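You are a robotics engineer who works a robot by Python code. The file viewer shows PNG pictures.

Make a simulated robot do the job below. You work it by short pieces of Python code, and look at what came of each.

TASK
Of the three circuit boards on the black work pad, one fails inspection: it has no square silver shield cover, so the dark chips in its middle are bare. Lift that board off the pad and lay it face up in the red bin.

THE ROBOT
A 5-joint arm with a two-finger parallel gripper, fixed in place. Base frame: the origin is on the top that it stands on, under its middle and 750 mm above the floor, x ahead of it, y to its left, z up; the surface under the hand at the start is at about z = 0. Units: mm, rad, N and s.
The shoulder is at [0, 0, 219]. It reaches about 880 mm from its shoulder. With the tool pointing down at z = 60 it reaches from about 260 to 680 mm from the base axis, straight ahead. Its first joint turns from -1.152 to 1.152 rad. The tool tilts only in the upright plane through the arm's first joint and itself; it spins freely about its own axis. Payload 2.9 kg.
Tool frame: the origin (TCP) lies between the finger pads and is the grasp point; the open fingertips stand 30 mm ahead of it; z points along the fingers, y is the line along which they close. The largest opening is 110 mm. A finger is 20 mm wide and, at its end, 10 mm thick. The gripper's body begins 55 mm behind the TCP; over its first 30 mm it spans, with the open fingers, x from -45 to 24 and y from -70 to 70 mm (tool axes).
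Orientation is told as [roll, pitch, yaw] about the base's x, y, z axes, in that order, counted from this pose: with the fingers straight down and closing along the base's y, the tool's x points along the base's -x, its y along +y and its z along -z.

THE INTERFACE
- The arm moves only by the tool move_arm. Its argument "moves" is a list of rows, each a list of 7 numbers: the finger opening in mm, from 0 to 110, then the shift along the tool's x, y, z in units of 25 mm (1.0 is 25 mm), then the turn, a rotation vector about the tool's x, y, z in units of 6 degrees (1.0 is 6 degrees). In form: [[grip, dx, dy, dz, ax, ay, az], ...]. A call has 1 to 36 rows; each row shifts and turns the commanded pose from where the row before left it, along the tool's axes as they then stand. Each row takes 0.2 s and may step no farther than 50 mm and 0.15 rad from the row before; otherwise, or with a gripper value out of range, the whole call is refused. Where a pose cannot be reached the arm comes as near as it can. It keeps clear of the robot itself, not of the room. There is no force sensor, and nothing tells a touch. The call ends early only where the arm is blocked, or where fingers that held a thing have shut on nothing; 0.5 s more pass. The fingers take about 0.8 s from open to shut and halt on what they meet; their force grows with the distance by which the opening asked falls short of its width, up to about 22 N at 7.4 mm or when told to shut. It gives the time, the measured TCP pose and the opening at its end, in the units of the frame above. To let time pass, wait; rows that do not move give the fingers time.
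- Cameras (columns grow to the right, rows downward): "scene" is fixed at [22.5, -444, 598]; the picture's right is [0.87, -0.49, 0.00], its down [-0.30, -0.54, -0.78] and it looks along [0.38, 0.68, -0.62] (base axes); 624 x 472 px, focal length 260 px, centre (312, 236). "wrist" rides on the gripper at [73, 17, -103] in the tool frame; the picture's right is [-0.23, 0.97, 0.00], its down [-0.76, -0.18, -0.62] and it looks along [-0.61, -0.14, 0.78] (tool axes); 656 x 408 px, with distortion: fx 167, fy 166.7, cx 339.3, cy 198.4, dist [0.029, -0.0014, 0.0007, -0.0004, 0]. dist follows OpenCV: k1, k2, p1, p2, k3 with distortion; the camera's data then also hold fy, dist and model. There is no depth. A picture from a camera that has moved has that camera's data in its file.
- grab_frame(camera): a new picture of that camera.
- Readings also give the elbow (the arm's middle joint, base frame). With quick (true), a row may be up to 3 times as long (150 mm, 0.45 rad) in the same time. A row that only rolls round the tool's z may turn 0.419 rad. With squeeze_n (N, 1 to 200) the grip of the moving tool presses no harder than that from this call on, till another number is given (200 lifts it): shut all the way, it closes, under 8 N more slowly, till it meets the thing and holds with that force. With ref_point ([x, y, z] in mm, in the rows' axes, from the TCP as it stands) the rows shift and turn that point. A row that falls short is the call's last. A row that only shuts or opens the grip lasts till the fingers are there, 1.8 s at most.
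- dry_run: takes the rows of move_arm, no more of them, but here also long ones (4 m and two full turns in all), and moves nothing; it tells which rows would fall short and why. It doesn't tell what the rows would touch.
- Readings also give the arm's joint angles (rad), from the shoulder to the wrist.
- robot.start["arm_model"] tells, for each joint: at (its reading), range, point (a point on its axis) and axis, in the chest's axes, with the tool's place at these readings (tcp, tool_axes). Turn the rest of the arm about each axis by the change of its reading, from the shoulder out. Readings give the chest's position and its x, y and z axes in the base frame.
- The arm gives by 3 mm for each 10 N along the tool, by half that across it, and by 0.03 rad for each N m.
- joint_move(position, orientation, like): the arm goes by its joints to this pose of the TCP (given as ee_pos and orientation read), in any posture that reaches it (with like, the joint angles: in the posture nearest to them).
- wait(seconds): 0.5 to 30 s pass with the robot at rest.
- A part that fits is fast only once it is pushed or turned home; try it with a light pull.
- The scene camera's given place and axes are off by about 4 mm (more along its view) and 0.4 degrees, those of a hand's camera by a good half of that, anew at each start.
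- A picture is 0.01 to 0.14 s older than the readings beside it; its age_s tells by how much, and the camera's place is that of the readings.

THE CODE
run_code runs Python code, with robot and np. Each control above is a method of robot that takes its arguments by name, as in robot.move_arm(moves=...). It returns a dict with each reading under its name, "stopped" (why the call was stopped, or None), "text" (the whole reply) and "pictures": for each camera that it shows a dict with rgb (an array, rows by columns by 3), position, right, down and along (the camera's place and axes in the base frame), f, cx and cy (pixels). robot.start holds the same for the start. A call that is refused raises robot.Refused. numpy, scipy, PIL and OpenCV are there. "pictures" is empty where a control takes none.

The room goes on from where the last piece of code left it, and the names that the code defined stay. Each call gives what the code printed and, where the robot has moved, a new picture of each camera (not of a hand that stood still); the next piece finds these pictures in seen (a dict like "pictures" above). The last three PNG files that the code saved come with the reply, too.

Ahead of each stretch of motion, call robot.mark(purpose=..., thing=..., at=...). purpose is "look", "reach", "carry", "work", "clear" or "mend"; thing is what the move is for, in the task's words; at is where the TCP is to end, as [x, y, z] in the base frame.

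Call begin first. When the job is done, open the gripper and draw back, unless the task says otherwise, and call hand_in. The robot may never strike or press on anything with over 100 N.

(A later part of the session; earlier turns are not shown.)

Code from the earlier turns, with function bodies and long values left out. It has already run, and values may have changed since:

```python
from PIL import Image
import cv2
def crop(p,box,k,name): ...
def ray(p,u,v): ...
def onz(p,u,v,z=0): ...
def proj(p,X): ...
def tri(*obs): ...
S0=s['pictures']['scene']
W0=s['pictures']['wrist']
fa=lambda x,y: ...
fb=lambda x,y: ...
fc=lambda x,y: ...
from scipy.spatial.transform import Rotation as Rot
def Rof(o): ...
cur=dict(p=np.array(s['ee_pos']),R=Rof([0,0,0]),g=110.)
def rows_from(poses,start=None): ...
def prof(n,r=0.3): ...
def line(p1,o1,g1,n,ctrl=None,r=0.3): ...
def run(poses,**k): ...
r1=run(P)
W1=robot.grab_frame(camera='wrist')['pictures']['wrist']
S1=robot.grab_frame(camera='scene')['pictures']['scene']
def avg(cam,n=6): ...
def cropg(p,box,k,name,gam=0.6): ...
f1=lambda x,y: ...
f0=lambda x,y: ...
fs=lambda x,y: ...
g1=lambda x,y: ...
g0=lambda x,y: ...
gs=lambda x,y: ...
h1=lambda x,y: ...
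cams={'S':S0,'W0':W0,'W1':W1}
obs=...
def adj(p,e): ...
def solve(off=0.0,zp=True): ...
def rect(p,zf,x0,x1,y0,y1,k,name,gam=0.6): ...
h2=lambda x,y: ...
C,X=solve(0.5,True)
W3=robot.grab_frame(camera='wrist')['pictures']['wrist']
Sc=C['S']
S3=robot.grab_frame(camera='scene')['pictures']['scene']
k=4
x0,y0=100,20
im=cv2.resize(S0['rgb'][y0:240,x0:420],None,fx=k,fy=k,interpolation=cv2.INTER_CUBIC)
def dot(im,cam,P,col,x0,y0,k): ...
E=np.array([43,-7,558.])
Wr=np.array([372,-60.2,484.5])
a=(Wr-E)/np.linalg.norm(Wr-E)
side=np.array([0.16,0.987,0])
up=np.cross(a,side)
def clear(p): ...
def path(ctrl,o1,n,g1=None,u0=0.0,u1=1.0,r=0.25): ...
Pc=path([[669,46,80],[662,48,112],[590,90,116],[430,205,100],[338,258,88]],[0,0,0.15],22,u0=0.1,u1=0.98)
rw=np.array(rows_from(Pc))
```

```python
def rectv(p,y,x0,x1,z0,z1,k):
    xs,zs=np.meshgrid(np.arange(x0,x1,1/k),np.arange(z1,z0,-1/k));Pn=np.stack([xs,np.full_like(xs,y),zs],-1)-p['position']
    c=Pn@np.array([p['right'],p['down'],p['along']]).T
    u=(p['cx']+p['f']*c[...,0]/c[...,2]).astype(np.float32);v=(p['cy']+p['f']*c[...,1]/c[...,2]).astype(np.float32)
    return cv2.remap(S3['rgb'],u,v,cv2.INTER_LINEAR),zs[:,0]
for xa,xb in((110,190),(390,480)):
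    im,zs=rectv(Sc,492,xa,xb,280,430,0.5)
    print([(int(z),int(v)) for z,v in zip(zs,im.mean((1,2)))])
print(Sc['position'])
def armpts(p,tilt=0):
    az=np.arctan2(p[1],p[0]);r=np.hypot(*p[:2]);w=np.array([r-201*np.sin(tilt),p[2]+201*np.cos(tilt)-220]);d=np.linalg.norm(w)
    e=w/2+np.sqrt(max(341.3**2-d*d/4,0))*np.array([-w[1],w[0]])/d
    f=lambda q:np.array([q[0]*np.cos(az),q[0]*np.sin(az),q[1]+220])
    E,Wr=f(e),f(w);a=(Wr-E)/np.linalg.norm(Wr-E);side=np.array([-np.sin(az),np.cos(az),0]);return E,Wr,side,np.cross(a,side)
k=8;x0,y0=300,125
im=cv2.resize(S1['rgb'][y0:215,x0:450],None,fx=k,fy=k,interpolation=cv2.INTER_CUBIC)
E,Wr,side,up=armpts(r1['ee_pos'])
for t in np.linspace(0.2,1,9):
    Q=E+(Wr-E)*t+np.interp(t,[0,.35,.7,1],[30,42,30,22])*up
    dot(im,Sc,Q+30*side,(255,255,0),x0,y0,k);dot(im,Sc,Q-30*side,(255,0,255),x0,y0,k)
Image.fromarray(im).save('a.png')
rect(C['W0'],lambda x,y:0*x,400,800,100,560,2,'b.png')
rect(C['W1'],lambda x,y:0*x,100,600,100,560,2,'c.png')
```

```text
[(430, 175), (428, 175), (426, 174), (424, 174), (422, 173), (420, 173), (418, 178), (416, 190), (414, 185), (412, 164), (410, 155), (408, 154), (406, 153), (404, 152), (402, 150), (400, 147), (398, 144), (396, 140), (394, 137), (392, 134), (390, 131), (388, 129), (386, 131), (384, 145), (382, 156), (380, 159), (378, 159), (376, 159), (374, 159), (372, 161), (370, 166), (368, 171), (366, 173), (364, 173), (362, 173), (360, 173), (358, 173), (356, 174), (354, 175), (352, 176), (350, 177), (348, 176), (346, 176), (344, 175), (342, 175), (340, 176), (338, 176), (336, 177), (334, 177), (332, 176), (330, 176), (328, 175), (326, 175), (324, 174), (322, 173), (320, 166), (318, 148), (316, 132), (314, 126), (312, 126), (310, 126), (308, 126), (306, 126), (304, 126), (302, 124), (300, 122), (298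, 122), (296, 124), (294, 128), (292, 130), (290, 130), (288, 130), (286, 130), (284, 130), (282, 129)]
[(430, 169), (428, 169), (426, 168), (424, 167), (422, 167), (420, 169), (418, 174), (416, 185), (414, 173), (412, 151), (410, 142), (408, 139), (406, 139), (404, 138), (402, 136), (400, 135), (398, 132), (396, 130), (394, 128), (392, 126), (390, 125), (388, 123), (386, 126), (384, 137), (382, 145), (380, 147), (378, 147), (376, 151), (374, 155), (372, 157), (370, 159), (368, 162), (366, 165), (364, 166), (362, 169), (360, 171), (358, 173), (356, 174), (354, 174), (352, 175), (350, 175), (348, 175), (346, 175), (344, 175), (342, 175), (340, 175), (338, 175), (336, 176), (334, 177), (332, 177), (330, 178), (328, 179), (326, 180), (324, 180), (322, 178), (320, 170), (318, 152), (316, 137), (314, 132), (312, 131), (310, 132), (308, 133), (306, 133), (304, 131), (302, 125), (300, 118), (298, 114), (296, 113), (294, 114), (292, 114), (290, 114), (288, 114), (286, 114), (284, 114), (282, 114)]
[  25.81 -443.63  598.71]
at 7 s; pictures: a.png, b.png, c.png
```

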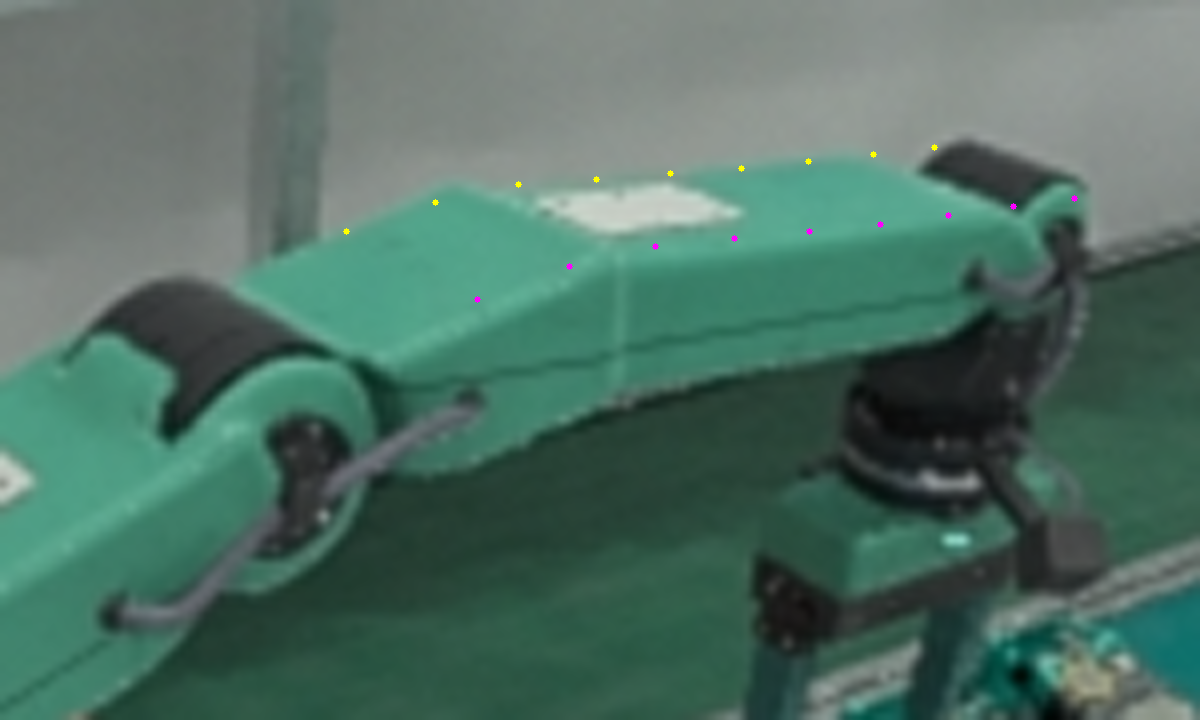

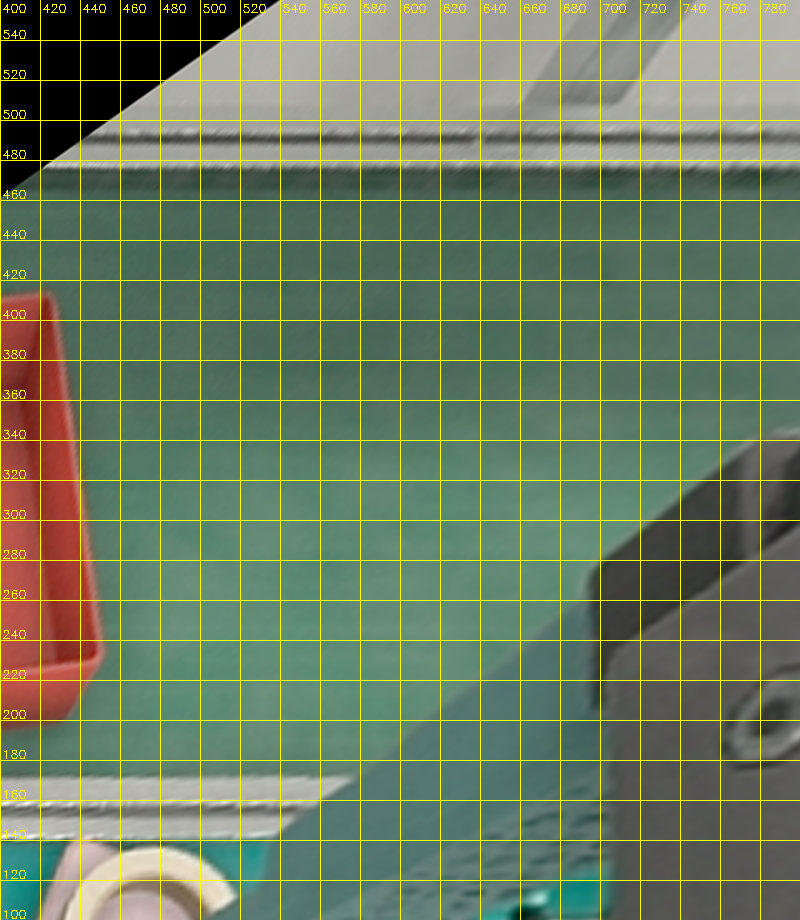

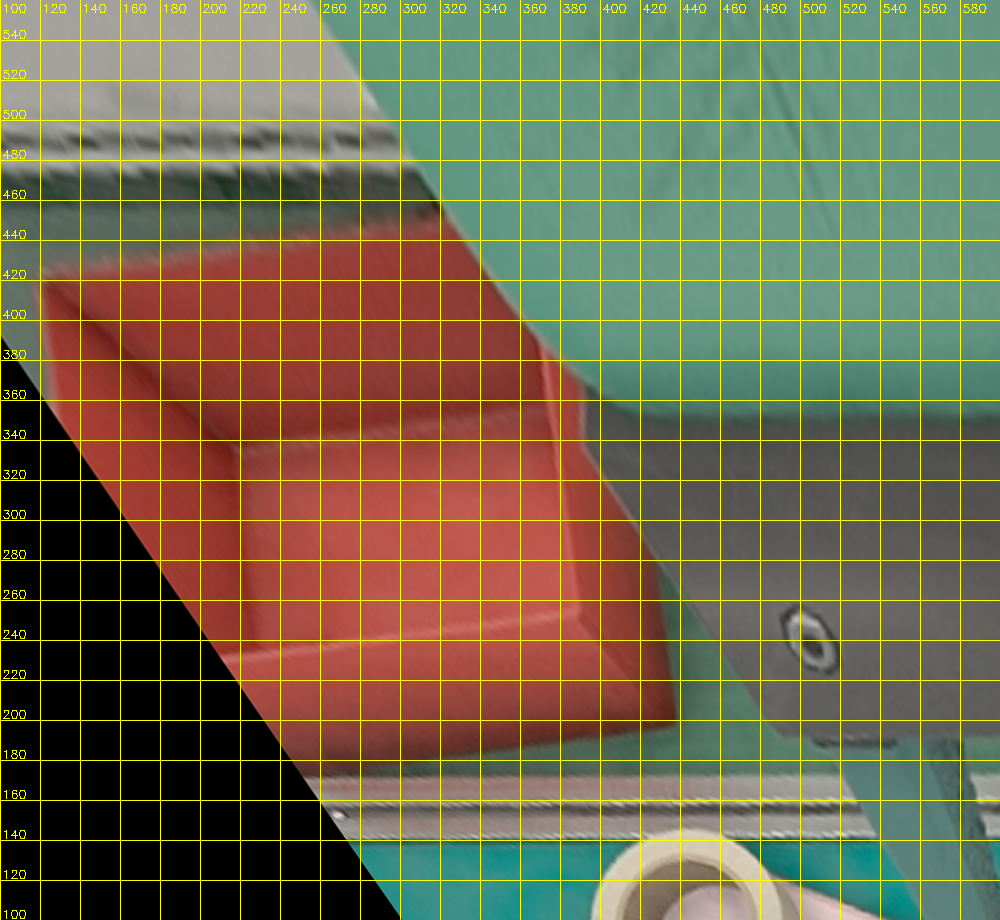

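```python
P=line([655,54,108],[0,0,np.pi/2-0.02],0,7,ctrl=[670,46,85])
robot.mark(purpose='carry',thing='circuit board without a shield cover',at=[655,54,108])
r4=run(P)
W4=robot.grab_frame(camera='wrist')['pictures']['wrist'];S4=robot.grab_frame(camera='scene')['pictures']['scene']
cropg(W4,(200,0,480,250),4,'a.png');cropg(S4,(360,170,460,265),10,'b.png')
```

```text
time_s: 8.8
ee_pos: [655.4, 53.6, 108.1]
orientation: [0.0, 0.0, 1.552]
gripper_width: 59.5
joint angles: [-0.082, 1.121, 0.0, 0.63, 0.0, 1.393, -1.47]
elbow: [316.8, 24.6, 341.2]
joints allow a turn about the tool's z of: [4.363, -1.396]
chest position: [0.4, -0.4, 220.1]
chest axes: [[1.0, 0.0, 0.0], [0.0, 1.0, 0.0], [0.0, 0.0, 1.0]]
at 9 s; pictures: scene, wrist, a.png, b.png
```

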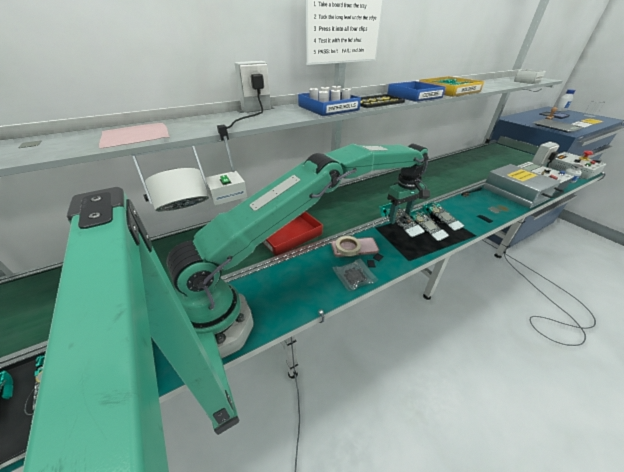

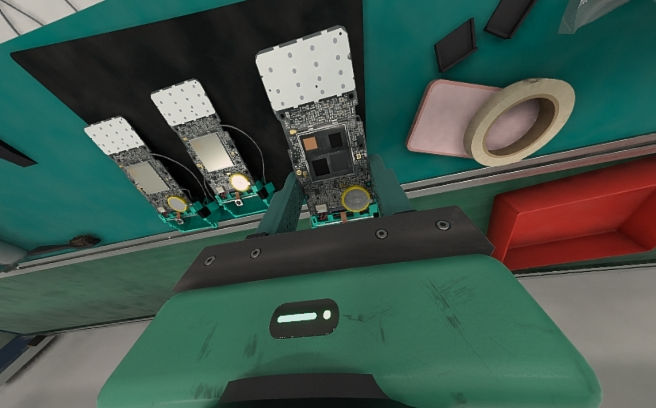

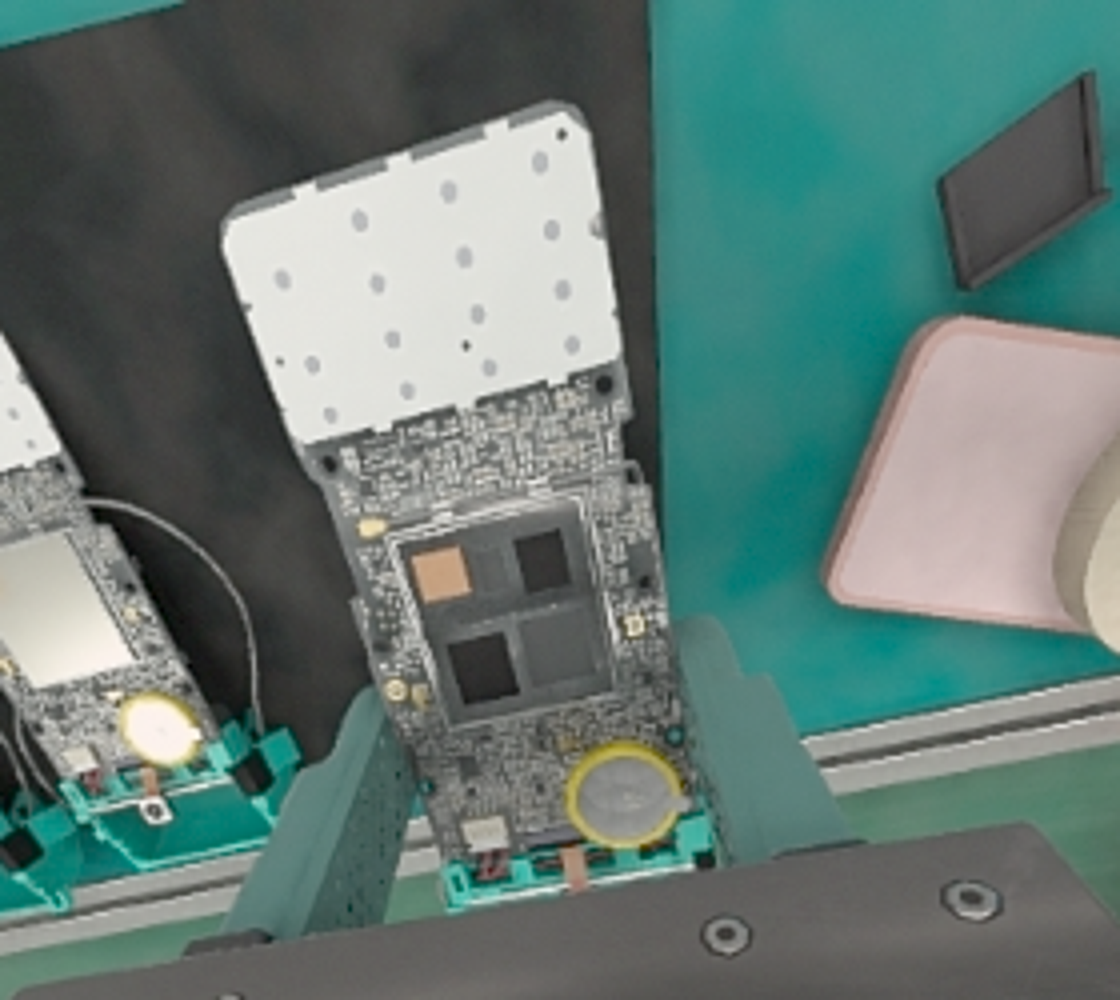

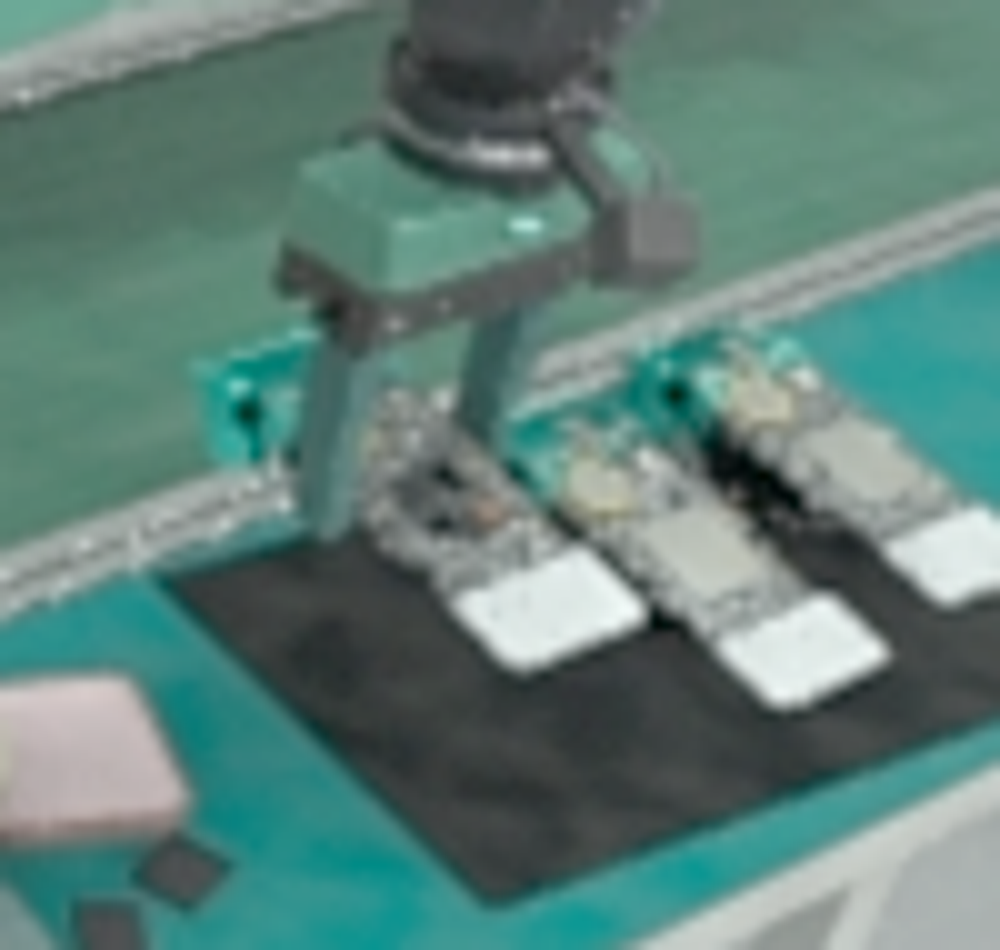

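```python
Pc=path([[560,115,112],[430,205,100],[337.5,256,86]],[0,0,0.15],18,u0=0.0,u1=0.97,r=0.28)
rw=np.array(rows_from(Pc));print(np.linalg.norm(rw[:,1:4],axis=1).max()*25,np.radians(np.abs(rw[:,6]).max()*6))
d=robot.dry_run(moves=rw.tolist())['text'];print(d)
robot.mark(purpose='carry',thing='circuit board without a shield cover, to the red bin',at=[337.5,256,86])
r5=run(Pc)
W5=robot.grab_frame(camera='wrist')['pictures']['wrist'];S5=robot.grab_frame(camera='scene')['pictures']['scene']
cropg(W5,(200,0,530,260),4,'a.png',0.8);cropg(S5,(190,100,360,270),6,'b.png',0.8)
```

```text
29.118849499769343 0.13108973775504038
every row is in reach
time_s: 12.8
ee_pos: [340.1, 256.3, 86.6]
orientation: [0.001, -0.001, 0.153]
gripper_width: 59.5
joint angles: [-0.648, 0.436, 0.0, 1.95, 0.0, 0.752, 0.494]
elbow: [134.4, 102.3, 516.1]
joints allow a turn about the tool's z of: [2.443, -3.491]
chest position: [0.4, -0.4, 220.1]
chest axes: [[1.0, 0.0, 0.0], [0.0, 1.0, 0.0], [0.0, 0.0, 1.0]]
at 13 s; pictures: scene, wrist, a.png, b.png
```

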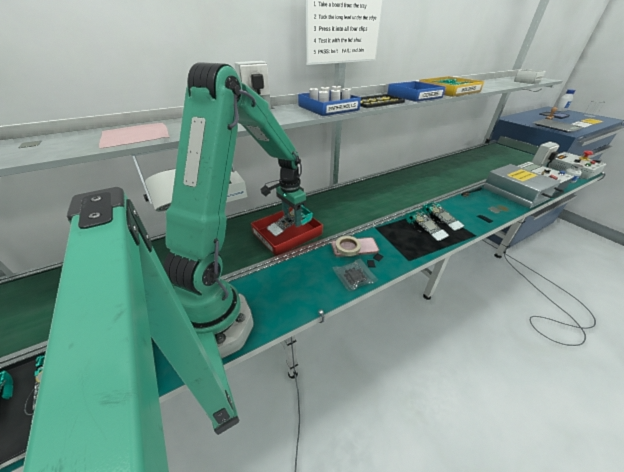

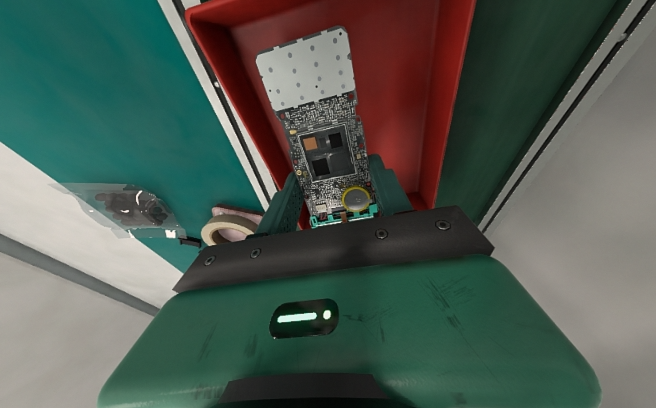

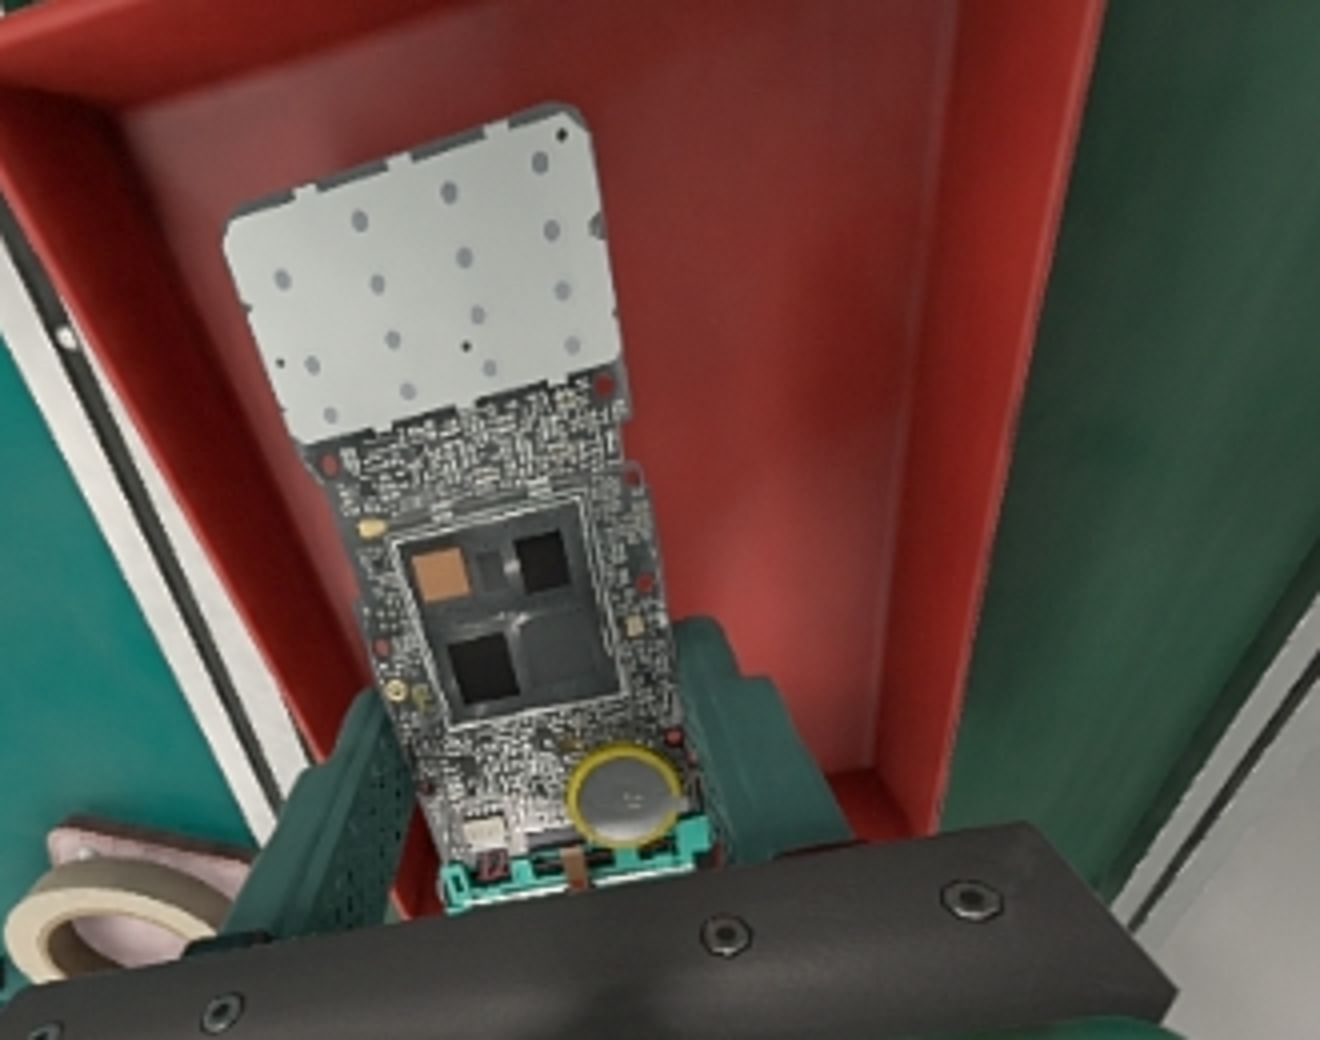

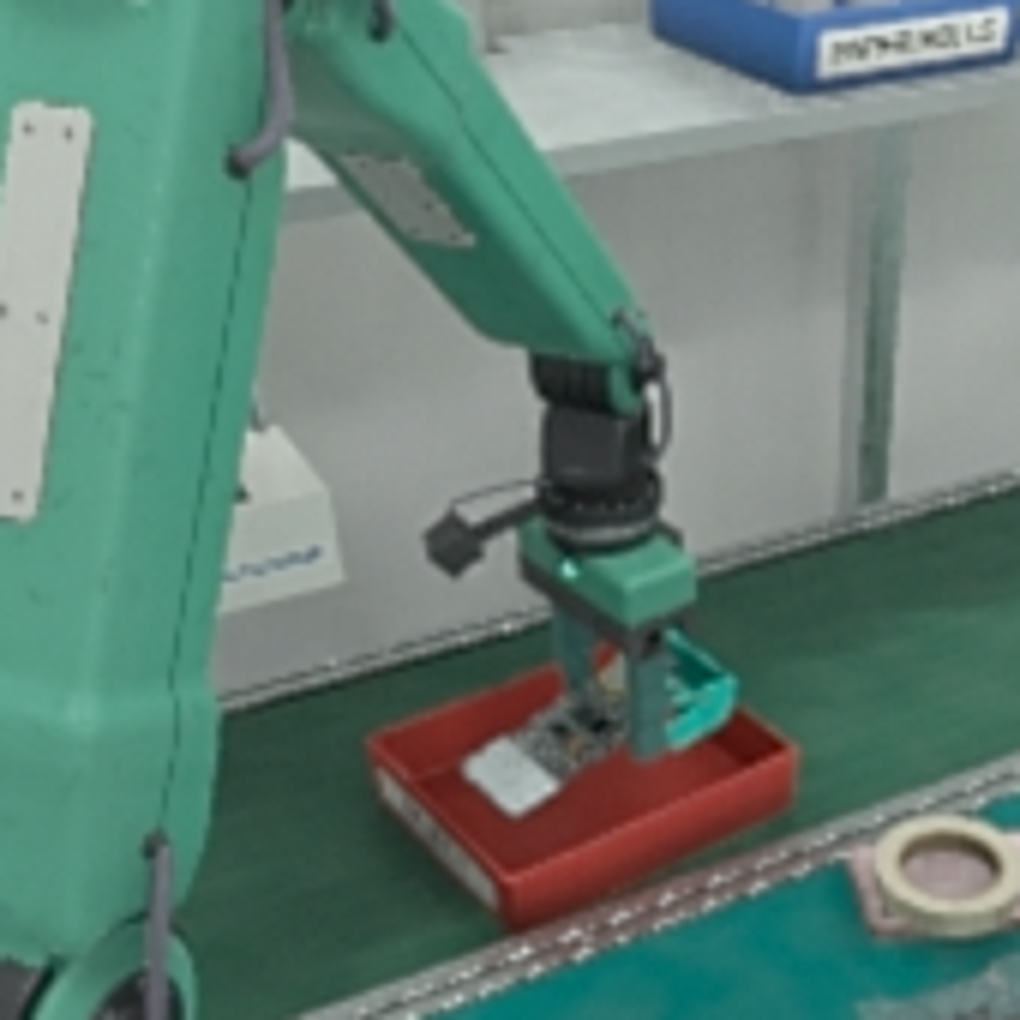

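```python
cams['W5']=W5;cams['W4']=W4
obs['binA'].pop('W2',None)
for n in('c1a','c1b','c1d'): obs[n].pop('W2',None)
obs['binBf']['W5']=h2(873,766)
obs['binA']['W5']=h2(412,925) if False else obs['binA'].get('W5',None)
obs['binA'].pop('W5')
obs['binD']={'W5':(186,10),'S':fb(265,400)}
obs['c1a']['W4']=h2(936,183);obs['c1b']['W4']=h2(1093,70);obs['c1c']['W4']=h2(1112,197);obs['c1d']['W4']=h2(966,293)
obs['screw']={'W5':h2(66,337),'W1':g1(1003,616)}
C,X=solve(0.5,True)
for n in X:
    if n.startswith('bin') or n in('screw','padc','d1','d2'): print('  ',n,X[n].round(1))
R5=Rof(r5['orientation']);p5=np.array(r5['ee_pos'])
for z in(-3,0,3):
    for q in((125,110),(873,766)):
        Q=onz(C['W5'],*h2(*q),z);print(z,Q,R5.T@(Q-p5))
rect(C['W5'],lambda x,y:0*x,190,470,130,400,3,'a.png')
rect(C['W1'],lambda x,y:0*x,190,470,130,400,3,'b.png')
rect(C['W0'],lambda x,y:0*x,190,470,130,400,3,'c.png')
```

```text
off 0.5 cost 24.75225067306566 [ 2.76 -1.22  0.78] [-0.21  0.2   0.31] [ 2.64 -0.19 -0.66] [0.06 0.06 0.26]
   padc [605.6 -65.4   1.6]
   binA [434.7 203.5  40. ]
   binAb [434.5 203.3  -2.9]
   binB [413.9 372.6  36.3]
   binBf [410.5 363.2   2.1]
   binC [213.2 341.9  40.6]
   d1 [650.  -37.    5.6]
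   d2 [692.9 -33.    6.1]
   binD [234.8 177.1  40.5]
   screw [271.  152.    2.5]
-3 [236.61 180.7   -3.  ] [113.9  -59.03  89.43]
-3 [414.53 365.97  -3.  ] [-90.18  96.96  89.79]
0 [237.03 181.99   0.  ] [113.27 -57.82  86.43]
0 [412.19 364.38   0.  ] [-87.63  95.75  86.78]
3 [237.46 183.28   3.  ] [112.65 -56.61  83.43]
3 [409.86 362.8    3.  ] [-85.09  94.54  83.78]
at 13 s; pictures: a.png, b.png, c.png
```

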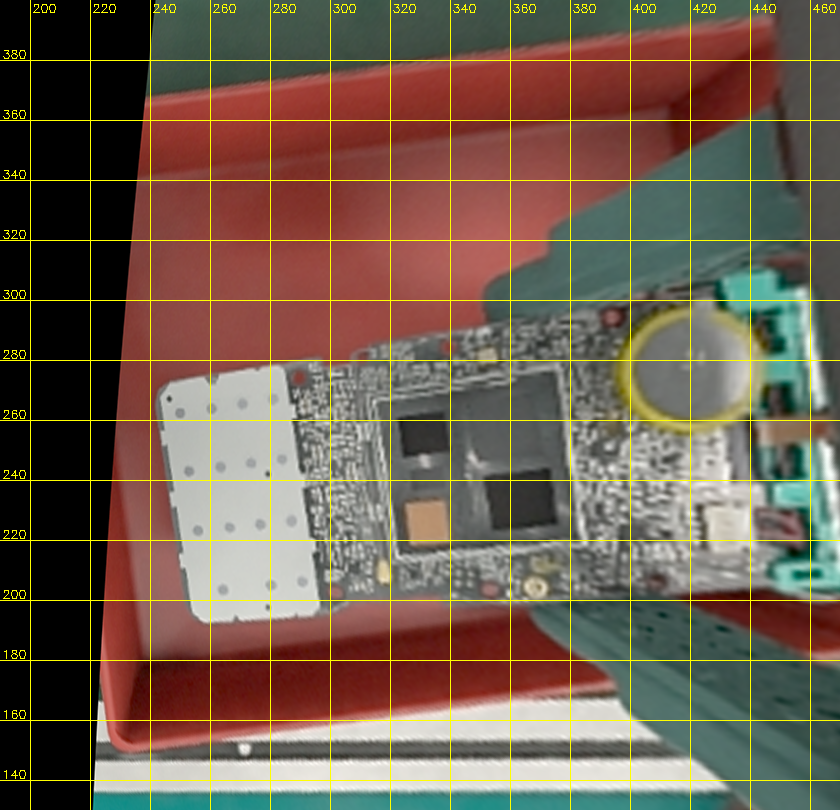

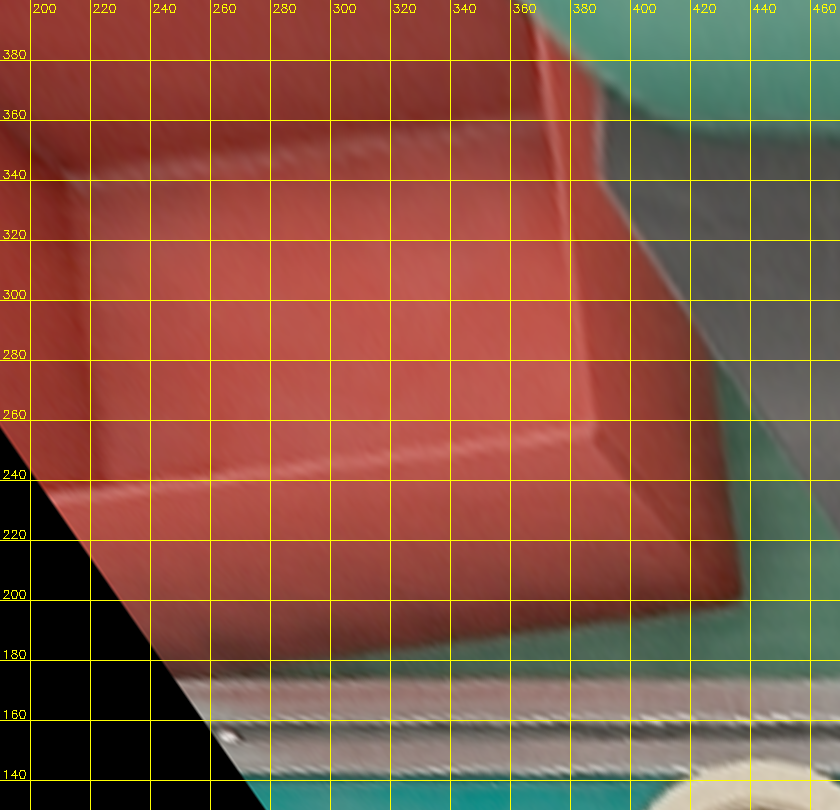

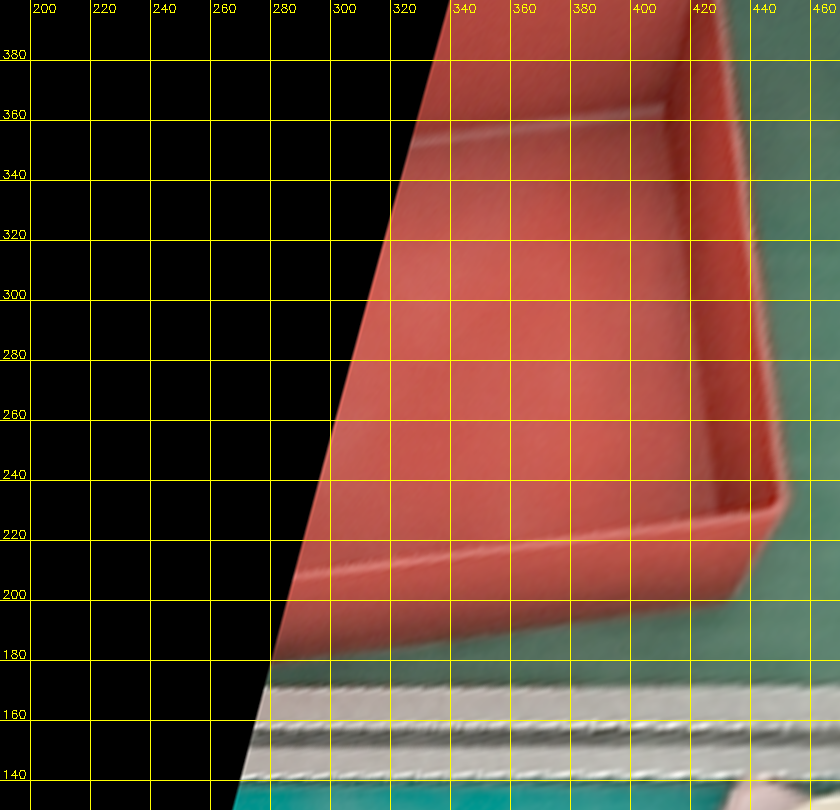

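```python
tgt=cur['p']+[-2.8,2.7,-50.8]
P=line(tgt,[0,0,0.138],0,8,r=0.45)
robot.mark(purpose='carry',thing='circuit board without a shield cover, into the red bin',at=[337,259,36])
r6=run(P)
W6=robot.grab_frame(camera='wrist')['pictures']['wrist'];S6=robot.grab_frame(camera='scene')['pictures']['scene']
cropg(W6,(200,0,530,260),4,'a.png',0.8);cropg(S6,(230,170,340,270),9,'b.png',0.8)
def shift(A,B,box):
    x0,y0,x1,y1=box;g=lambda p:cv2.cvtColor(p['rgb'][y0:y1,x0:x1],cv2.COLOR_RGB2GRAY).astype(np.float32)
    M=np.eye(2,3,dtype=np.float32);cv2.findTransformECC(g(A),g(B),M,cv2.MOTION_TRANSLATION);return M[:,2]
print(shift(W5,W6,(285,50,343,92)),shift(W5,W6,(303,130,350,178)))
```

```text
time_s: 14.9
ee_pos: [334.8, 258.0, 34.3]
orientation: [0.0, -0.002, 0.145]
gripper_width: 59.5
joint angles: [-0.656, 0.545, 0.0, 1.972, 0.0, 0.623, 0.511]
elbow: [160.7, 124.0, 496.9]
joints allow a turn about the tool's z of: [2.443, -3.491]
chest position: [0.4, -0.4, 220.1]
chest axes: [[1.0, 0.0, 0.0], [0.0, 1.0, 0.0], [0.0, 0.0, 1.0]]
[-0.02 -0.1 ] [ 0.03 -0.02]
at 15 s; pictures: scene, wrist, a.png, b.png
```

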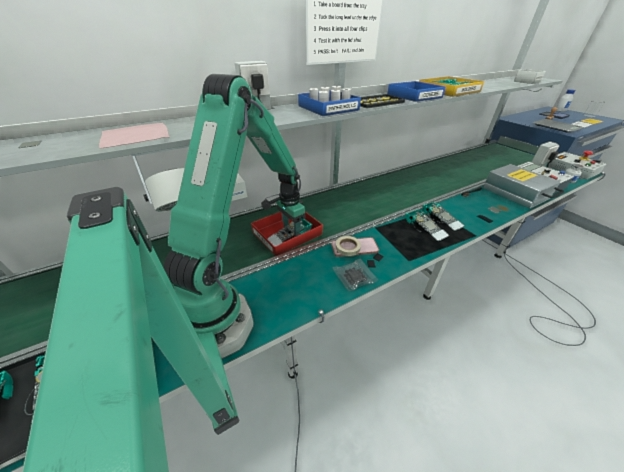

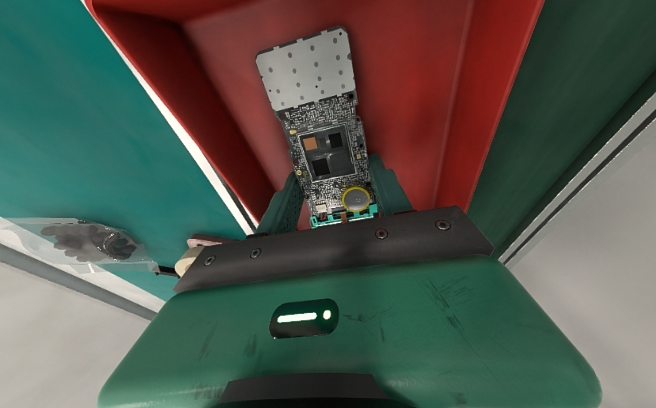

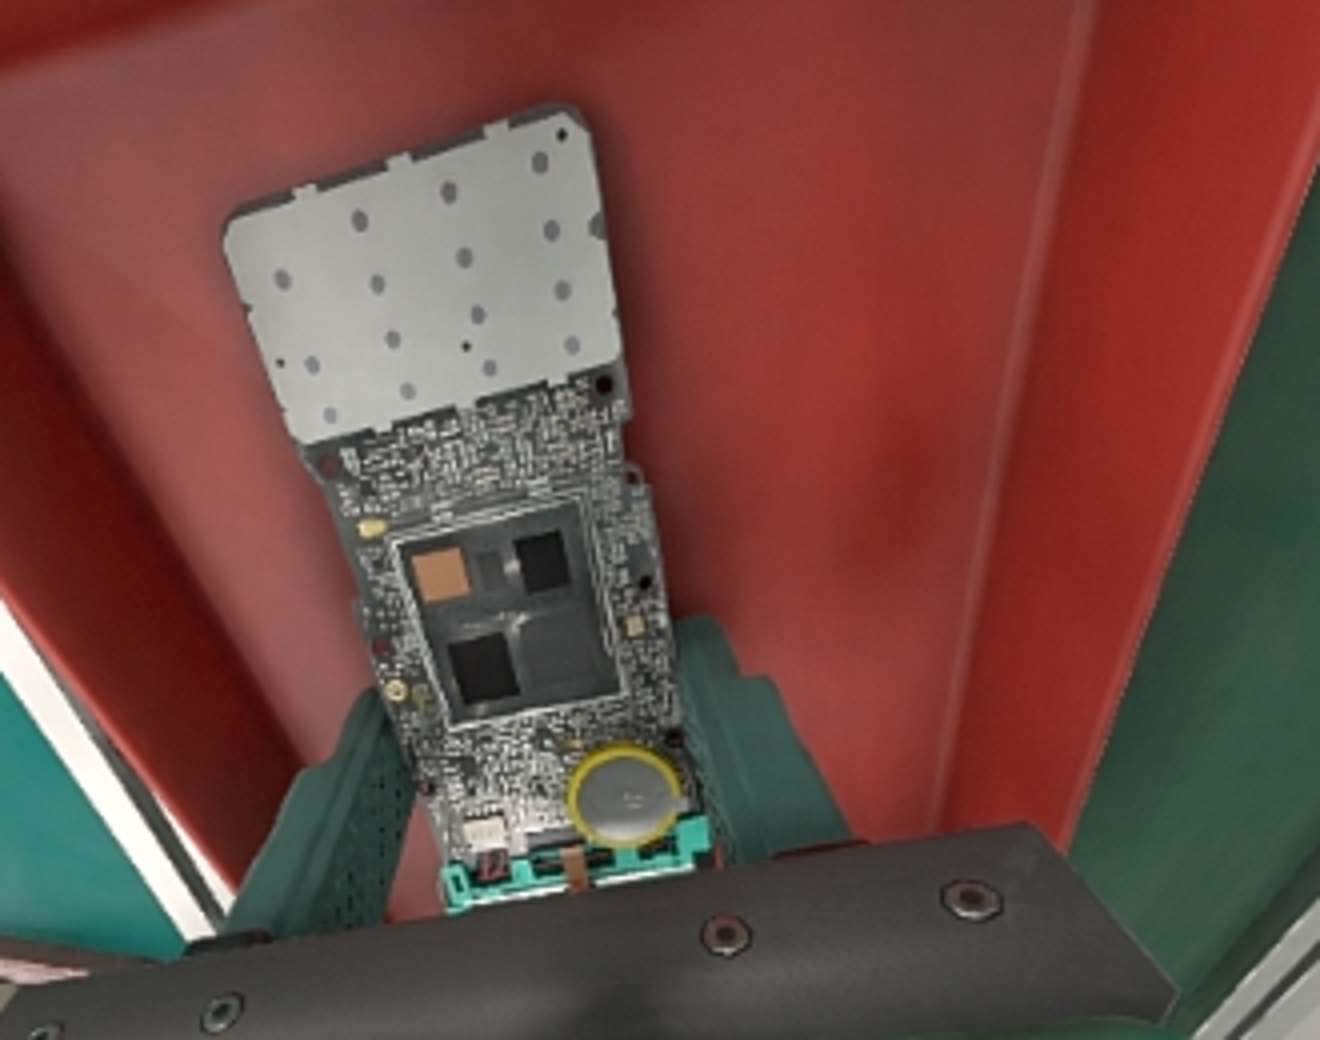

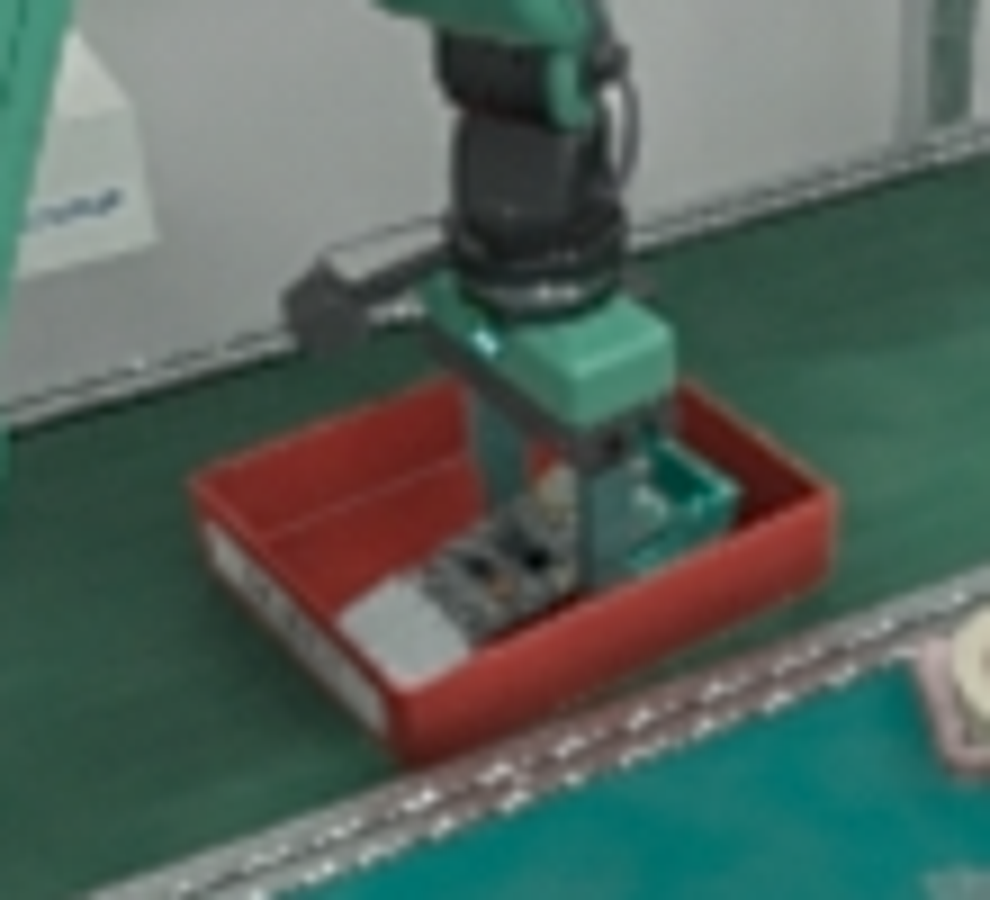

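```python
e=np.r_[2.64,-0.19,-0.66,np.radians([0.06,0.06,0.26])]
def cal(p):
    q=adj(p,e);q['cx']-=.5;q['cy']-=.5;return q
def samp(p,P):
    c=(P.reshape(-1,3)-p['position'])@np.array([p['right'],p['down'],p['along']]).T
    K=np.array([[p['f'],0,p['cx']],[0,p['fy'],p['cy']],[0,0,1]])
    uv=cv2.projectPoints(c,np.zeros(3),np.zeros(3),K,np.array(p['dist']))[0].reshape(*P.shape[:2],2).astype(np.float32)
    return cv2.remap(p['rgb'].astype(np.float32),uv[...,0],uv[...,1],cv2.INTER_LINEAR)
ua=np.array([np.cos(.134),np.sin(.134),0]);va=np.array([-np.sin(.134),np.cos(.134),0]);O=np.array([335,258,0.])
from scipy.ndimage import gaussian_filter1d as gf
def edge(p,z,v0,v1,u0,u1,sg,ua=ua,va=va,O=O,ch=1):
    vs=np.arange(v0,v1,.1);us=np.arange(u0,u1,1.)
    P=O+[0,0,z]+vs[:,None,None]*va+us[None,:,None]*ua
    g=gf(samp(p,P)[...,ch].mean(1),6,order=1)*sg
    return vs[np.argmax(g)]
for z in (-8,-6,-4,-2,0,2,4):
    o=[(edge(cal(p),z,85,105,-70,0,-1),edge(cal(p),z,-68,-55,-85,-50,1)) for p in (W5,W6)]
    print(z,np.round(o,1).tolist(),[round(a-b,1) for a,b in o])
# same for the pad, seen from two heights
for z in (-4,-2,0,2,4):
    print(z,[onz(cal(p),*q,z) for p,q in ((W1,g1(172,379)),(W4,h2(966,293)),(W3,(511.5,88)))])
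```

```text
-8 [[98.7, -59.0], [99.8, -65.2]] [np.float64(157.7), np.float64(165.0)]
-6 [[97.8, -58.2], [98.7, -64.0]] [np.float64(156.0), np.float64(162.7)]
-4 [[97.0, -57.5], [97.6, -66.8]] [np.float64(154.5), np.float64(164.4)]
-2 [[96.1, -56.7], [96.5, -65.7]] [np.float64(152.8), np.float64(162.2)]
0 [[95.3, -56.2], [95.4, -64.5]] [np.float64(151.5), np.float64(159.9)]
2 [[94.4, -56.0], [94.3, -63.3]] [np.float64(150.4), np.float64(157.6)]
4 [[93.6, -55.8], [93.2, -62.1]] [np.float64(149.4), np.float64(155.3)]
-4 [array([535.22,  16.14,  -4.  ]), array([535.58,  14.98,  -4.  ]), array([533.16,  15.89,  -4.  ])]
-2 [array([536.2 ,  15.66,  -2.  ]), array([536.51,  14.66,  -2.  ]), array([534.78,  15.31,  -2.  ])]
0 [array([537.18,  15.17,   0.  ]), array([537.43,  14.34,   0.  ]), array([536.4 ,  14.72,   0.  ])]
2 [array([538.16,  14.68,   2.  ]), array([538.36,  14.02,   2.  ]), array([538.02,  14.14,   2.  ])]
4 [array([539.13,  14.19,   4.  ]), array([539.29,  13.71,   4.  ]), array([539.64,  13.56,   4.  ])]
at 15 s; pictures: none, as the robot has not moved
```

```python
ims=[]
for p in (W5,W6):
    vs=np.arange(125,-90,-1/3);us=np.arange(-125,40,1/3)
    P=O+vs[:,None,None]*va+us[None,:,None]*ua
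    ims.append((255*(np.clip(samp(cal(p),P)*[1.2,2.5,2.5],0,255)/255)**.7).astype(np.uint8))
Image.fromarray(np.hstack(ims)).save('a.png')
for p in (W5,W6):
    vs=np.arange(-72,-52,1.);us=np.arange(-100,-70,1.) if p is W5 else np.arange(-100,-70,1.)
    P=O+vs[:,None,None]*va+us[None,:,None]*ua
    print(samp(cal(p),P)[...,1].mean(1).round())
for z in (-8,-6,-4,-2,0,2,4):
    o=[(edge(cal(p),z,85,105,-70,0,-1),edge(cal(p),z,-72,-58,-100,-75,1)) for p in (W5,W6)]
    print(z,np.round(o,1).tolist(),[round(float(a-b),1) for a,b in o])
```

```text
[  4.   4.   4.   4.   4.   6.   9.  17.  23.  27.  31.  35.  39.  42.
  45.  48.  56.  91. 120. 127.]
[ 7.  7.  7.  6.  6.  8.  9. 14. 21. 26. 31. 36. 41. 46. 50. 53. 55. 56.
 57. 57.]
-8 [[98.7, -58.8], [99.8, -69.3]] [157.5, 169.1]
-6 [[97.8, -67.7], [98.7, -68.1]] [165.5, 166.8]
-4 [[97.0, -66.9], [97.6, -66.9]] [163.9, 164.5]
-2 [[96.1, -66.0], [96.5, -65.7]] [162.1, 162.2]
0 [[95.3, -65.1], [95.4, -64.4]] [160.4, 159.8]
2 [[94.4, -64.3], [94.3, -63.2]] [158.7, 157.5]
4 [[93.6, -63.4], [93.2, -62.0]] [157.0, 155.2]
at 15 s; pictures: a.png
```

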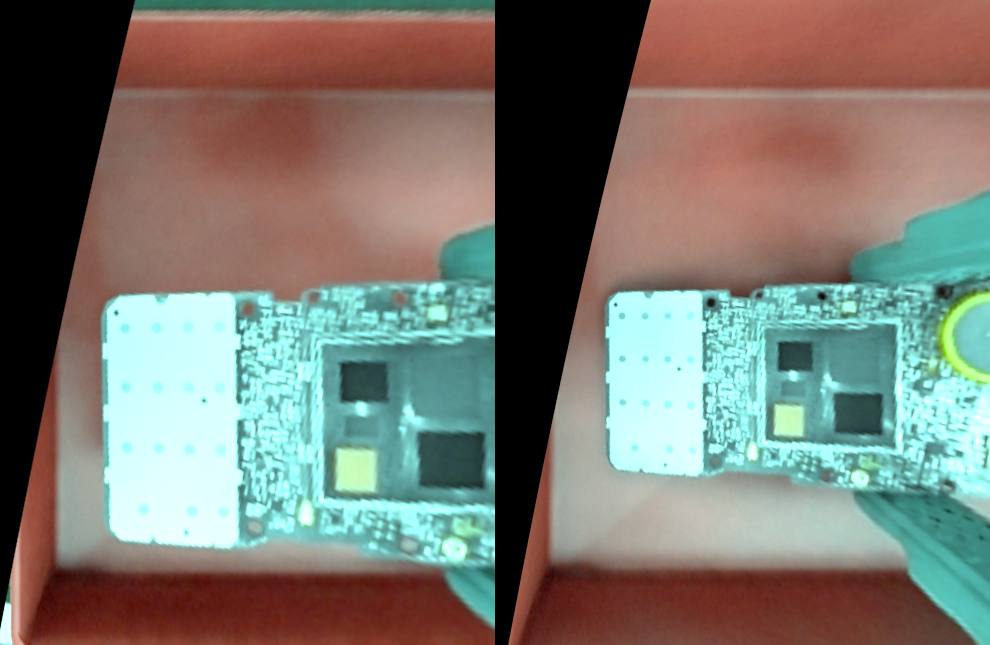

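```python
robot.mark(purpose='carry',thing='circuit board without a shield cover, onto the floor of the red bin',at=[335,258,33])
q=cur['p']+[0,0,-1.5]
r7=run([(q,cur['R'],0.)])
robot.mark(purpose='clear',thing='circuit board in the red bin',at=[345,165,150])
r8=run([(q,cur['R'],78.)])
W8=r8['pictures'].get('wrist') or robot.grab_frame(camera='wrist')['pictures']['wrist']
cropg(W8,(200,0,530,260),4,'a.png',0.8)
if r8['gripper_width']>72 and not r8['stopped']:
    Pc=path([[335,258,70],[335,256,96],[340,218,112],[345,165,150]],[0,0,0.138],11,r=0.3)
    r9=run(Pc)
    W9=robot.grab_frame(camera='wrist')['pictures']['wrist'];S9=robot.grab_frame(camera='scene')['pictures']['scene']
    cropg(W9,(300,0,600,240),4,'b.png',0.8);cropg(S9,(230,170,490,300),5,'c.png',0.8)
```

```text
time_s: 15.3
ee_pos: [334.7, 258.0, 34.3]
orientation: [0.0, 0.0, 0.145]
gripper_width: 59.5
joint angles: [-0.656, 0.545, 0.0, 1.972, 0.0, 0.625, 0.511]
elbow: [160.7, 124.0, 496.9]
joints allow a turn about the tool's z of: [2.443, -3.491]
chest position: [0.4, -0.4, 220.1]
chest axes: [[1.0, 0.0, 0.0], [0.0, 1.0, 0.0], [0.0, 0.0, 1.0]]
time_s: 15.8
ee_pos: [335.6, 258.9, 32.8]
orientation: [0.001, 0.0, 0.136]
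gripper_width: 77.5
joint angles: [-0.656, 0.548, 0.0, 1.972, 0.0, 0.621, 0.52]
elbow: [159.7, 125.6, 495.5]
joints allow a turn about the tool's z of: [2.443, -3.491]
chest position: [0.4, -0.4, 220.1]
chest axes: [[1.0, 0.0, 0.0], [0.0, 1.0, 0.0], [0.0, 0.0, 1.0]]
time_s: 18.5
ee_pos: [344.0, 165.8, 149.6]
orientation: [0.001, 0.0, 0.136]
gripper_width: 77.5
joint angles: [-0.447, 0.218, 0.0, 2.044, 0.0, 0.88, 0.311]
elbow: [90.7, 42.5, 545.5]
joints allow a turn about the tool's z of: [2.618, -3.316]
chest position: [0.4, -0.4, 220.1]
chest axes: [[1.0, 0.0, 0.0], [0.0, 1.0, 0.0], [0.0, 0.0, 1.0]]
at 18 s; pictures: scene, wrist, a.png, b.png, c.png
```

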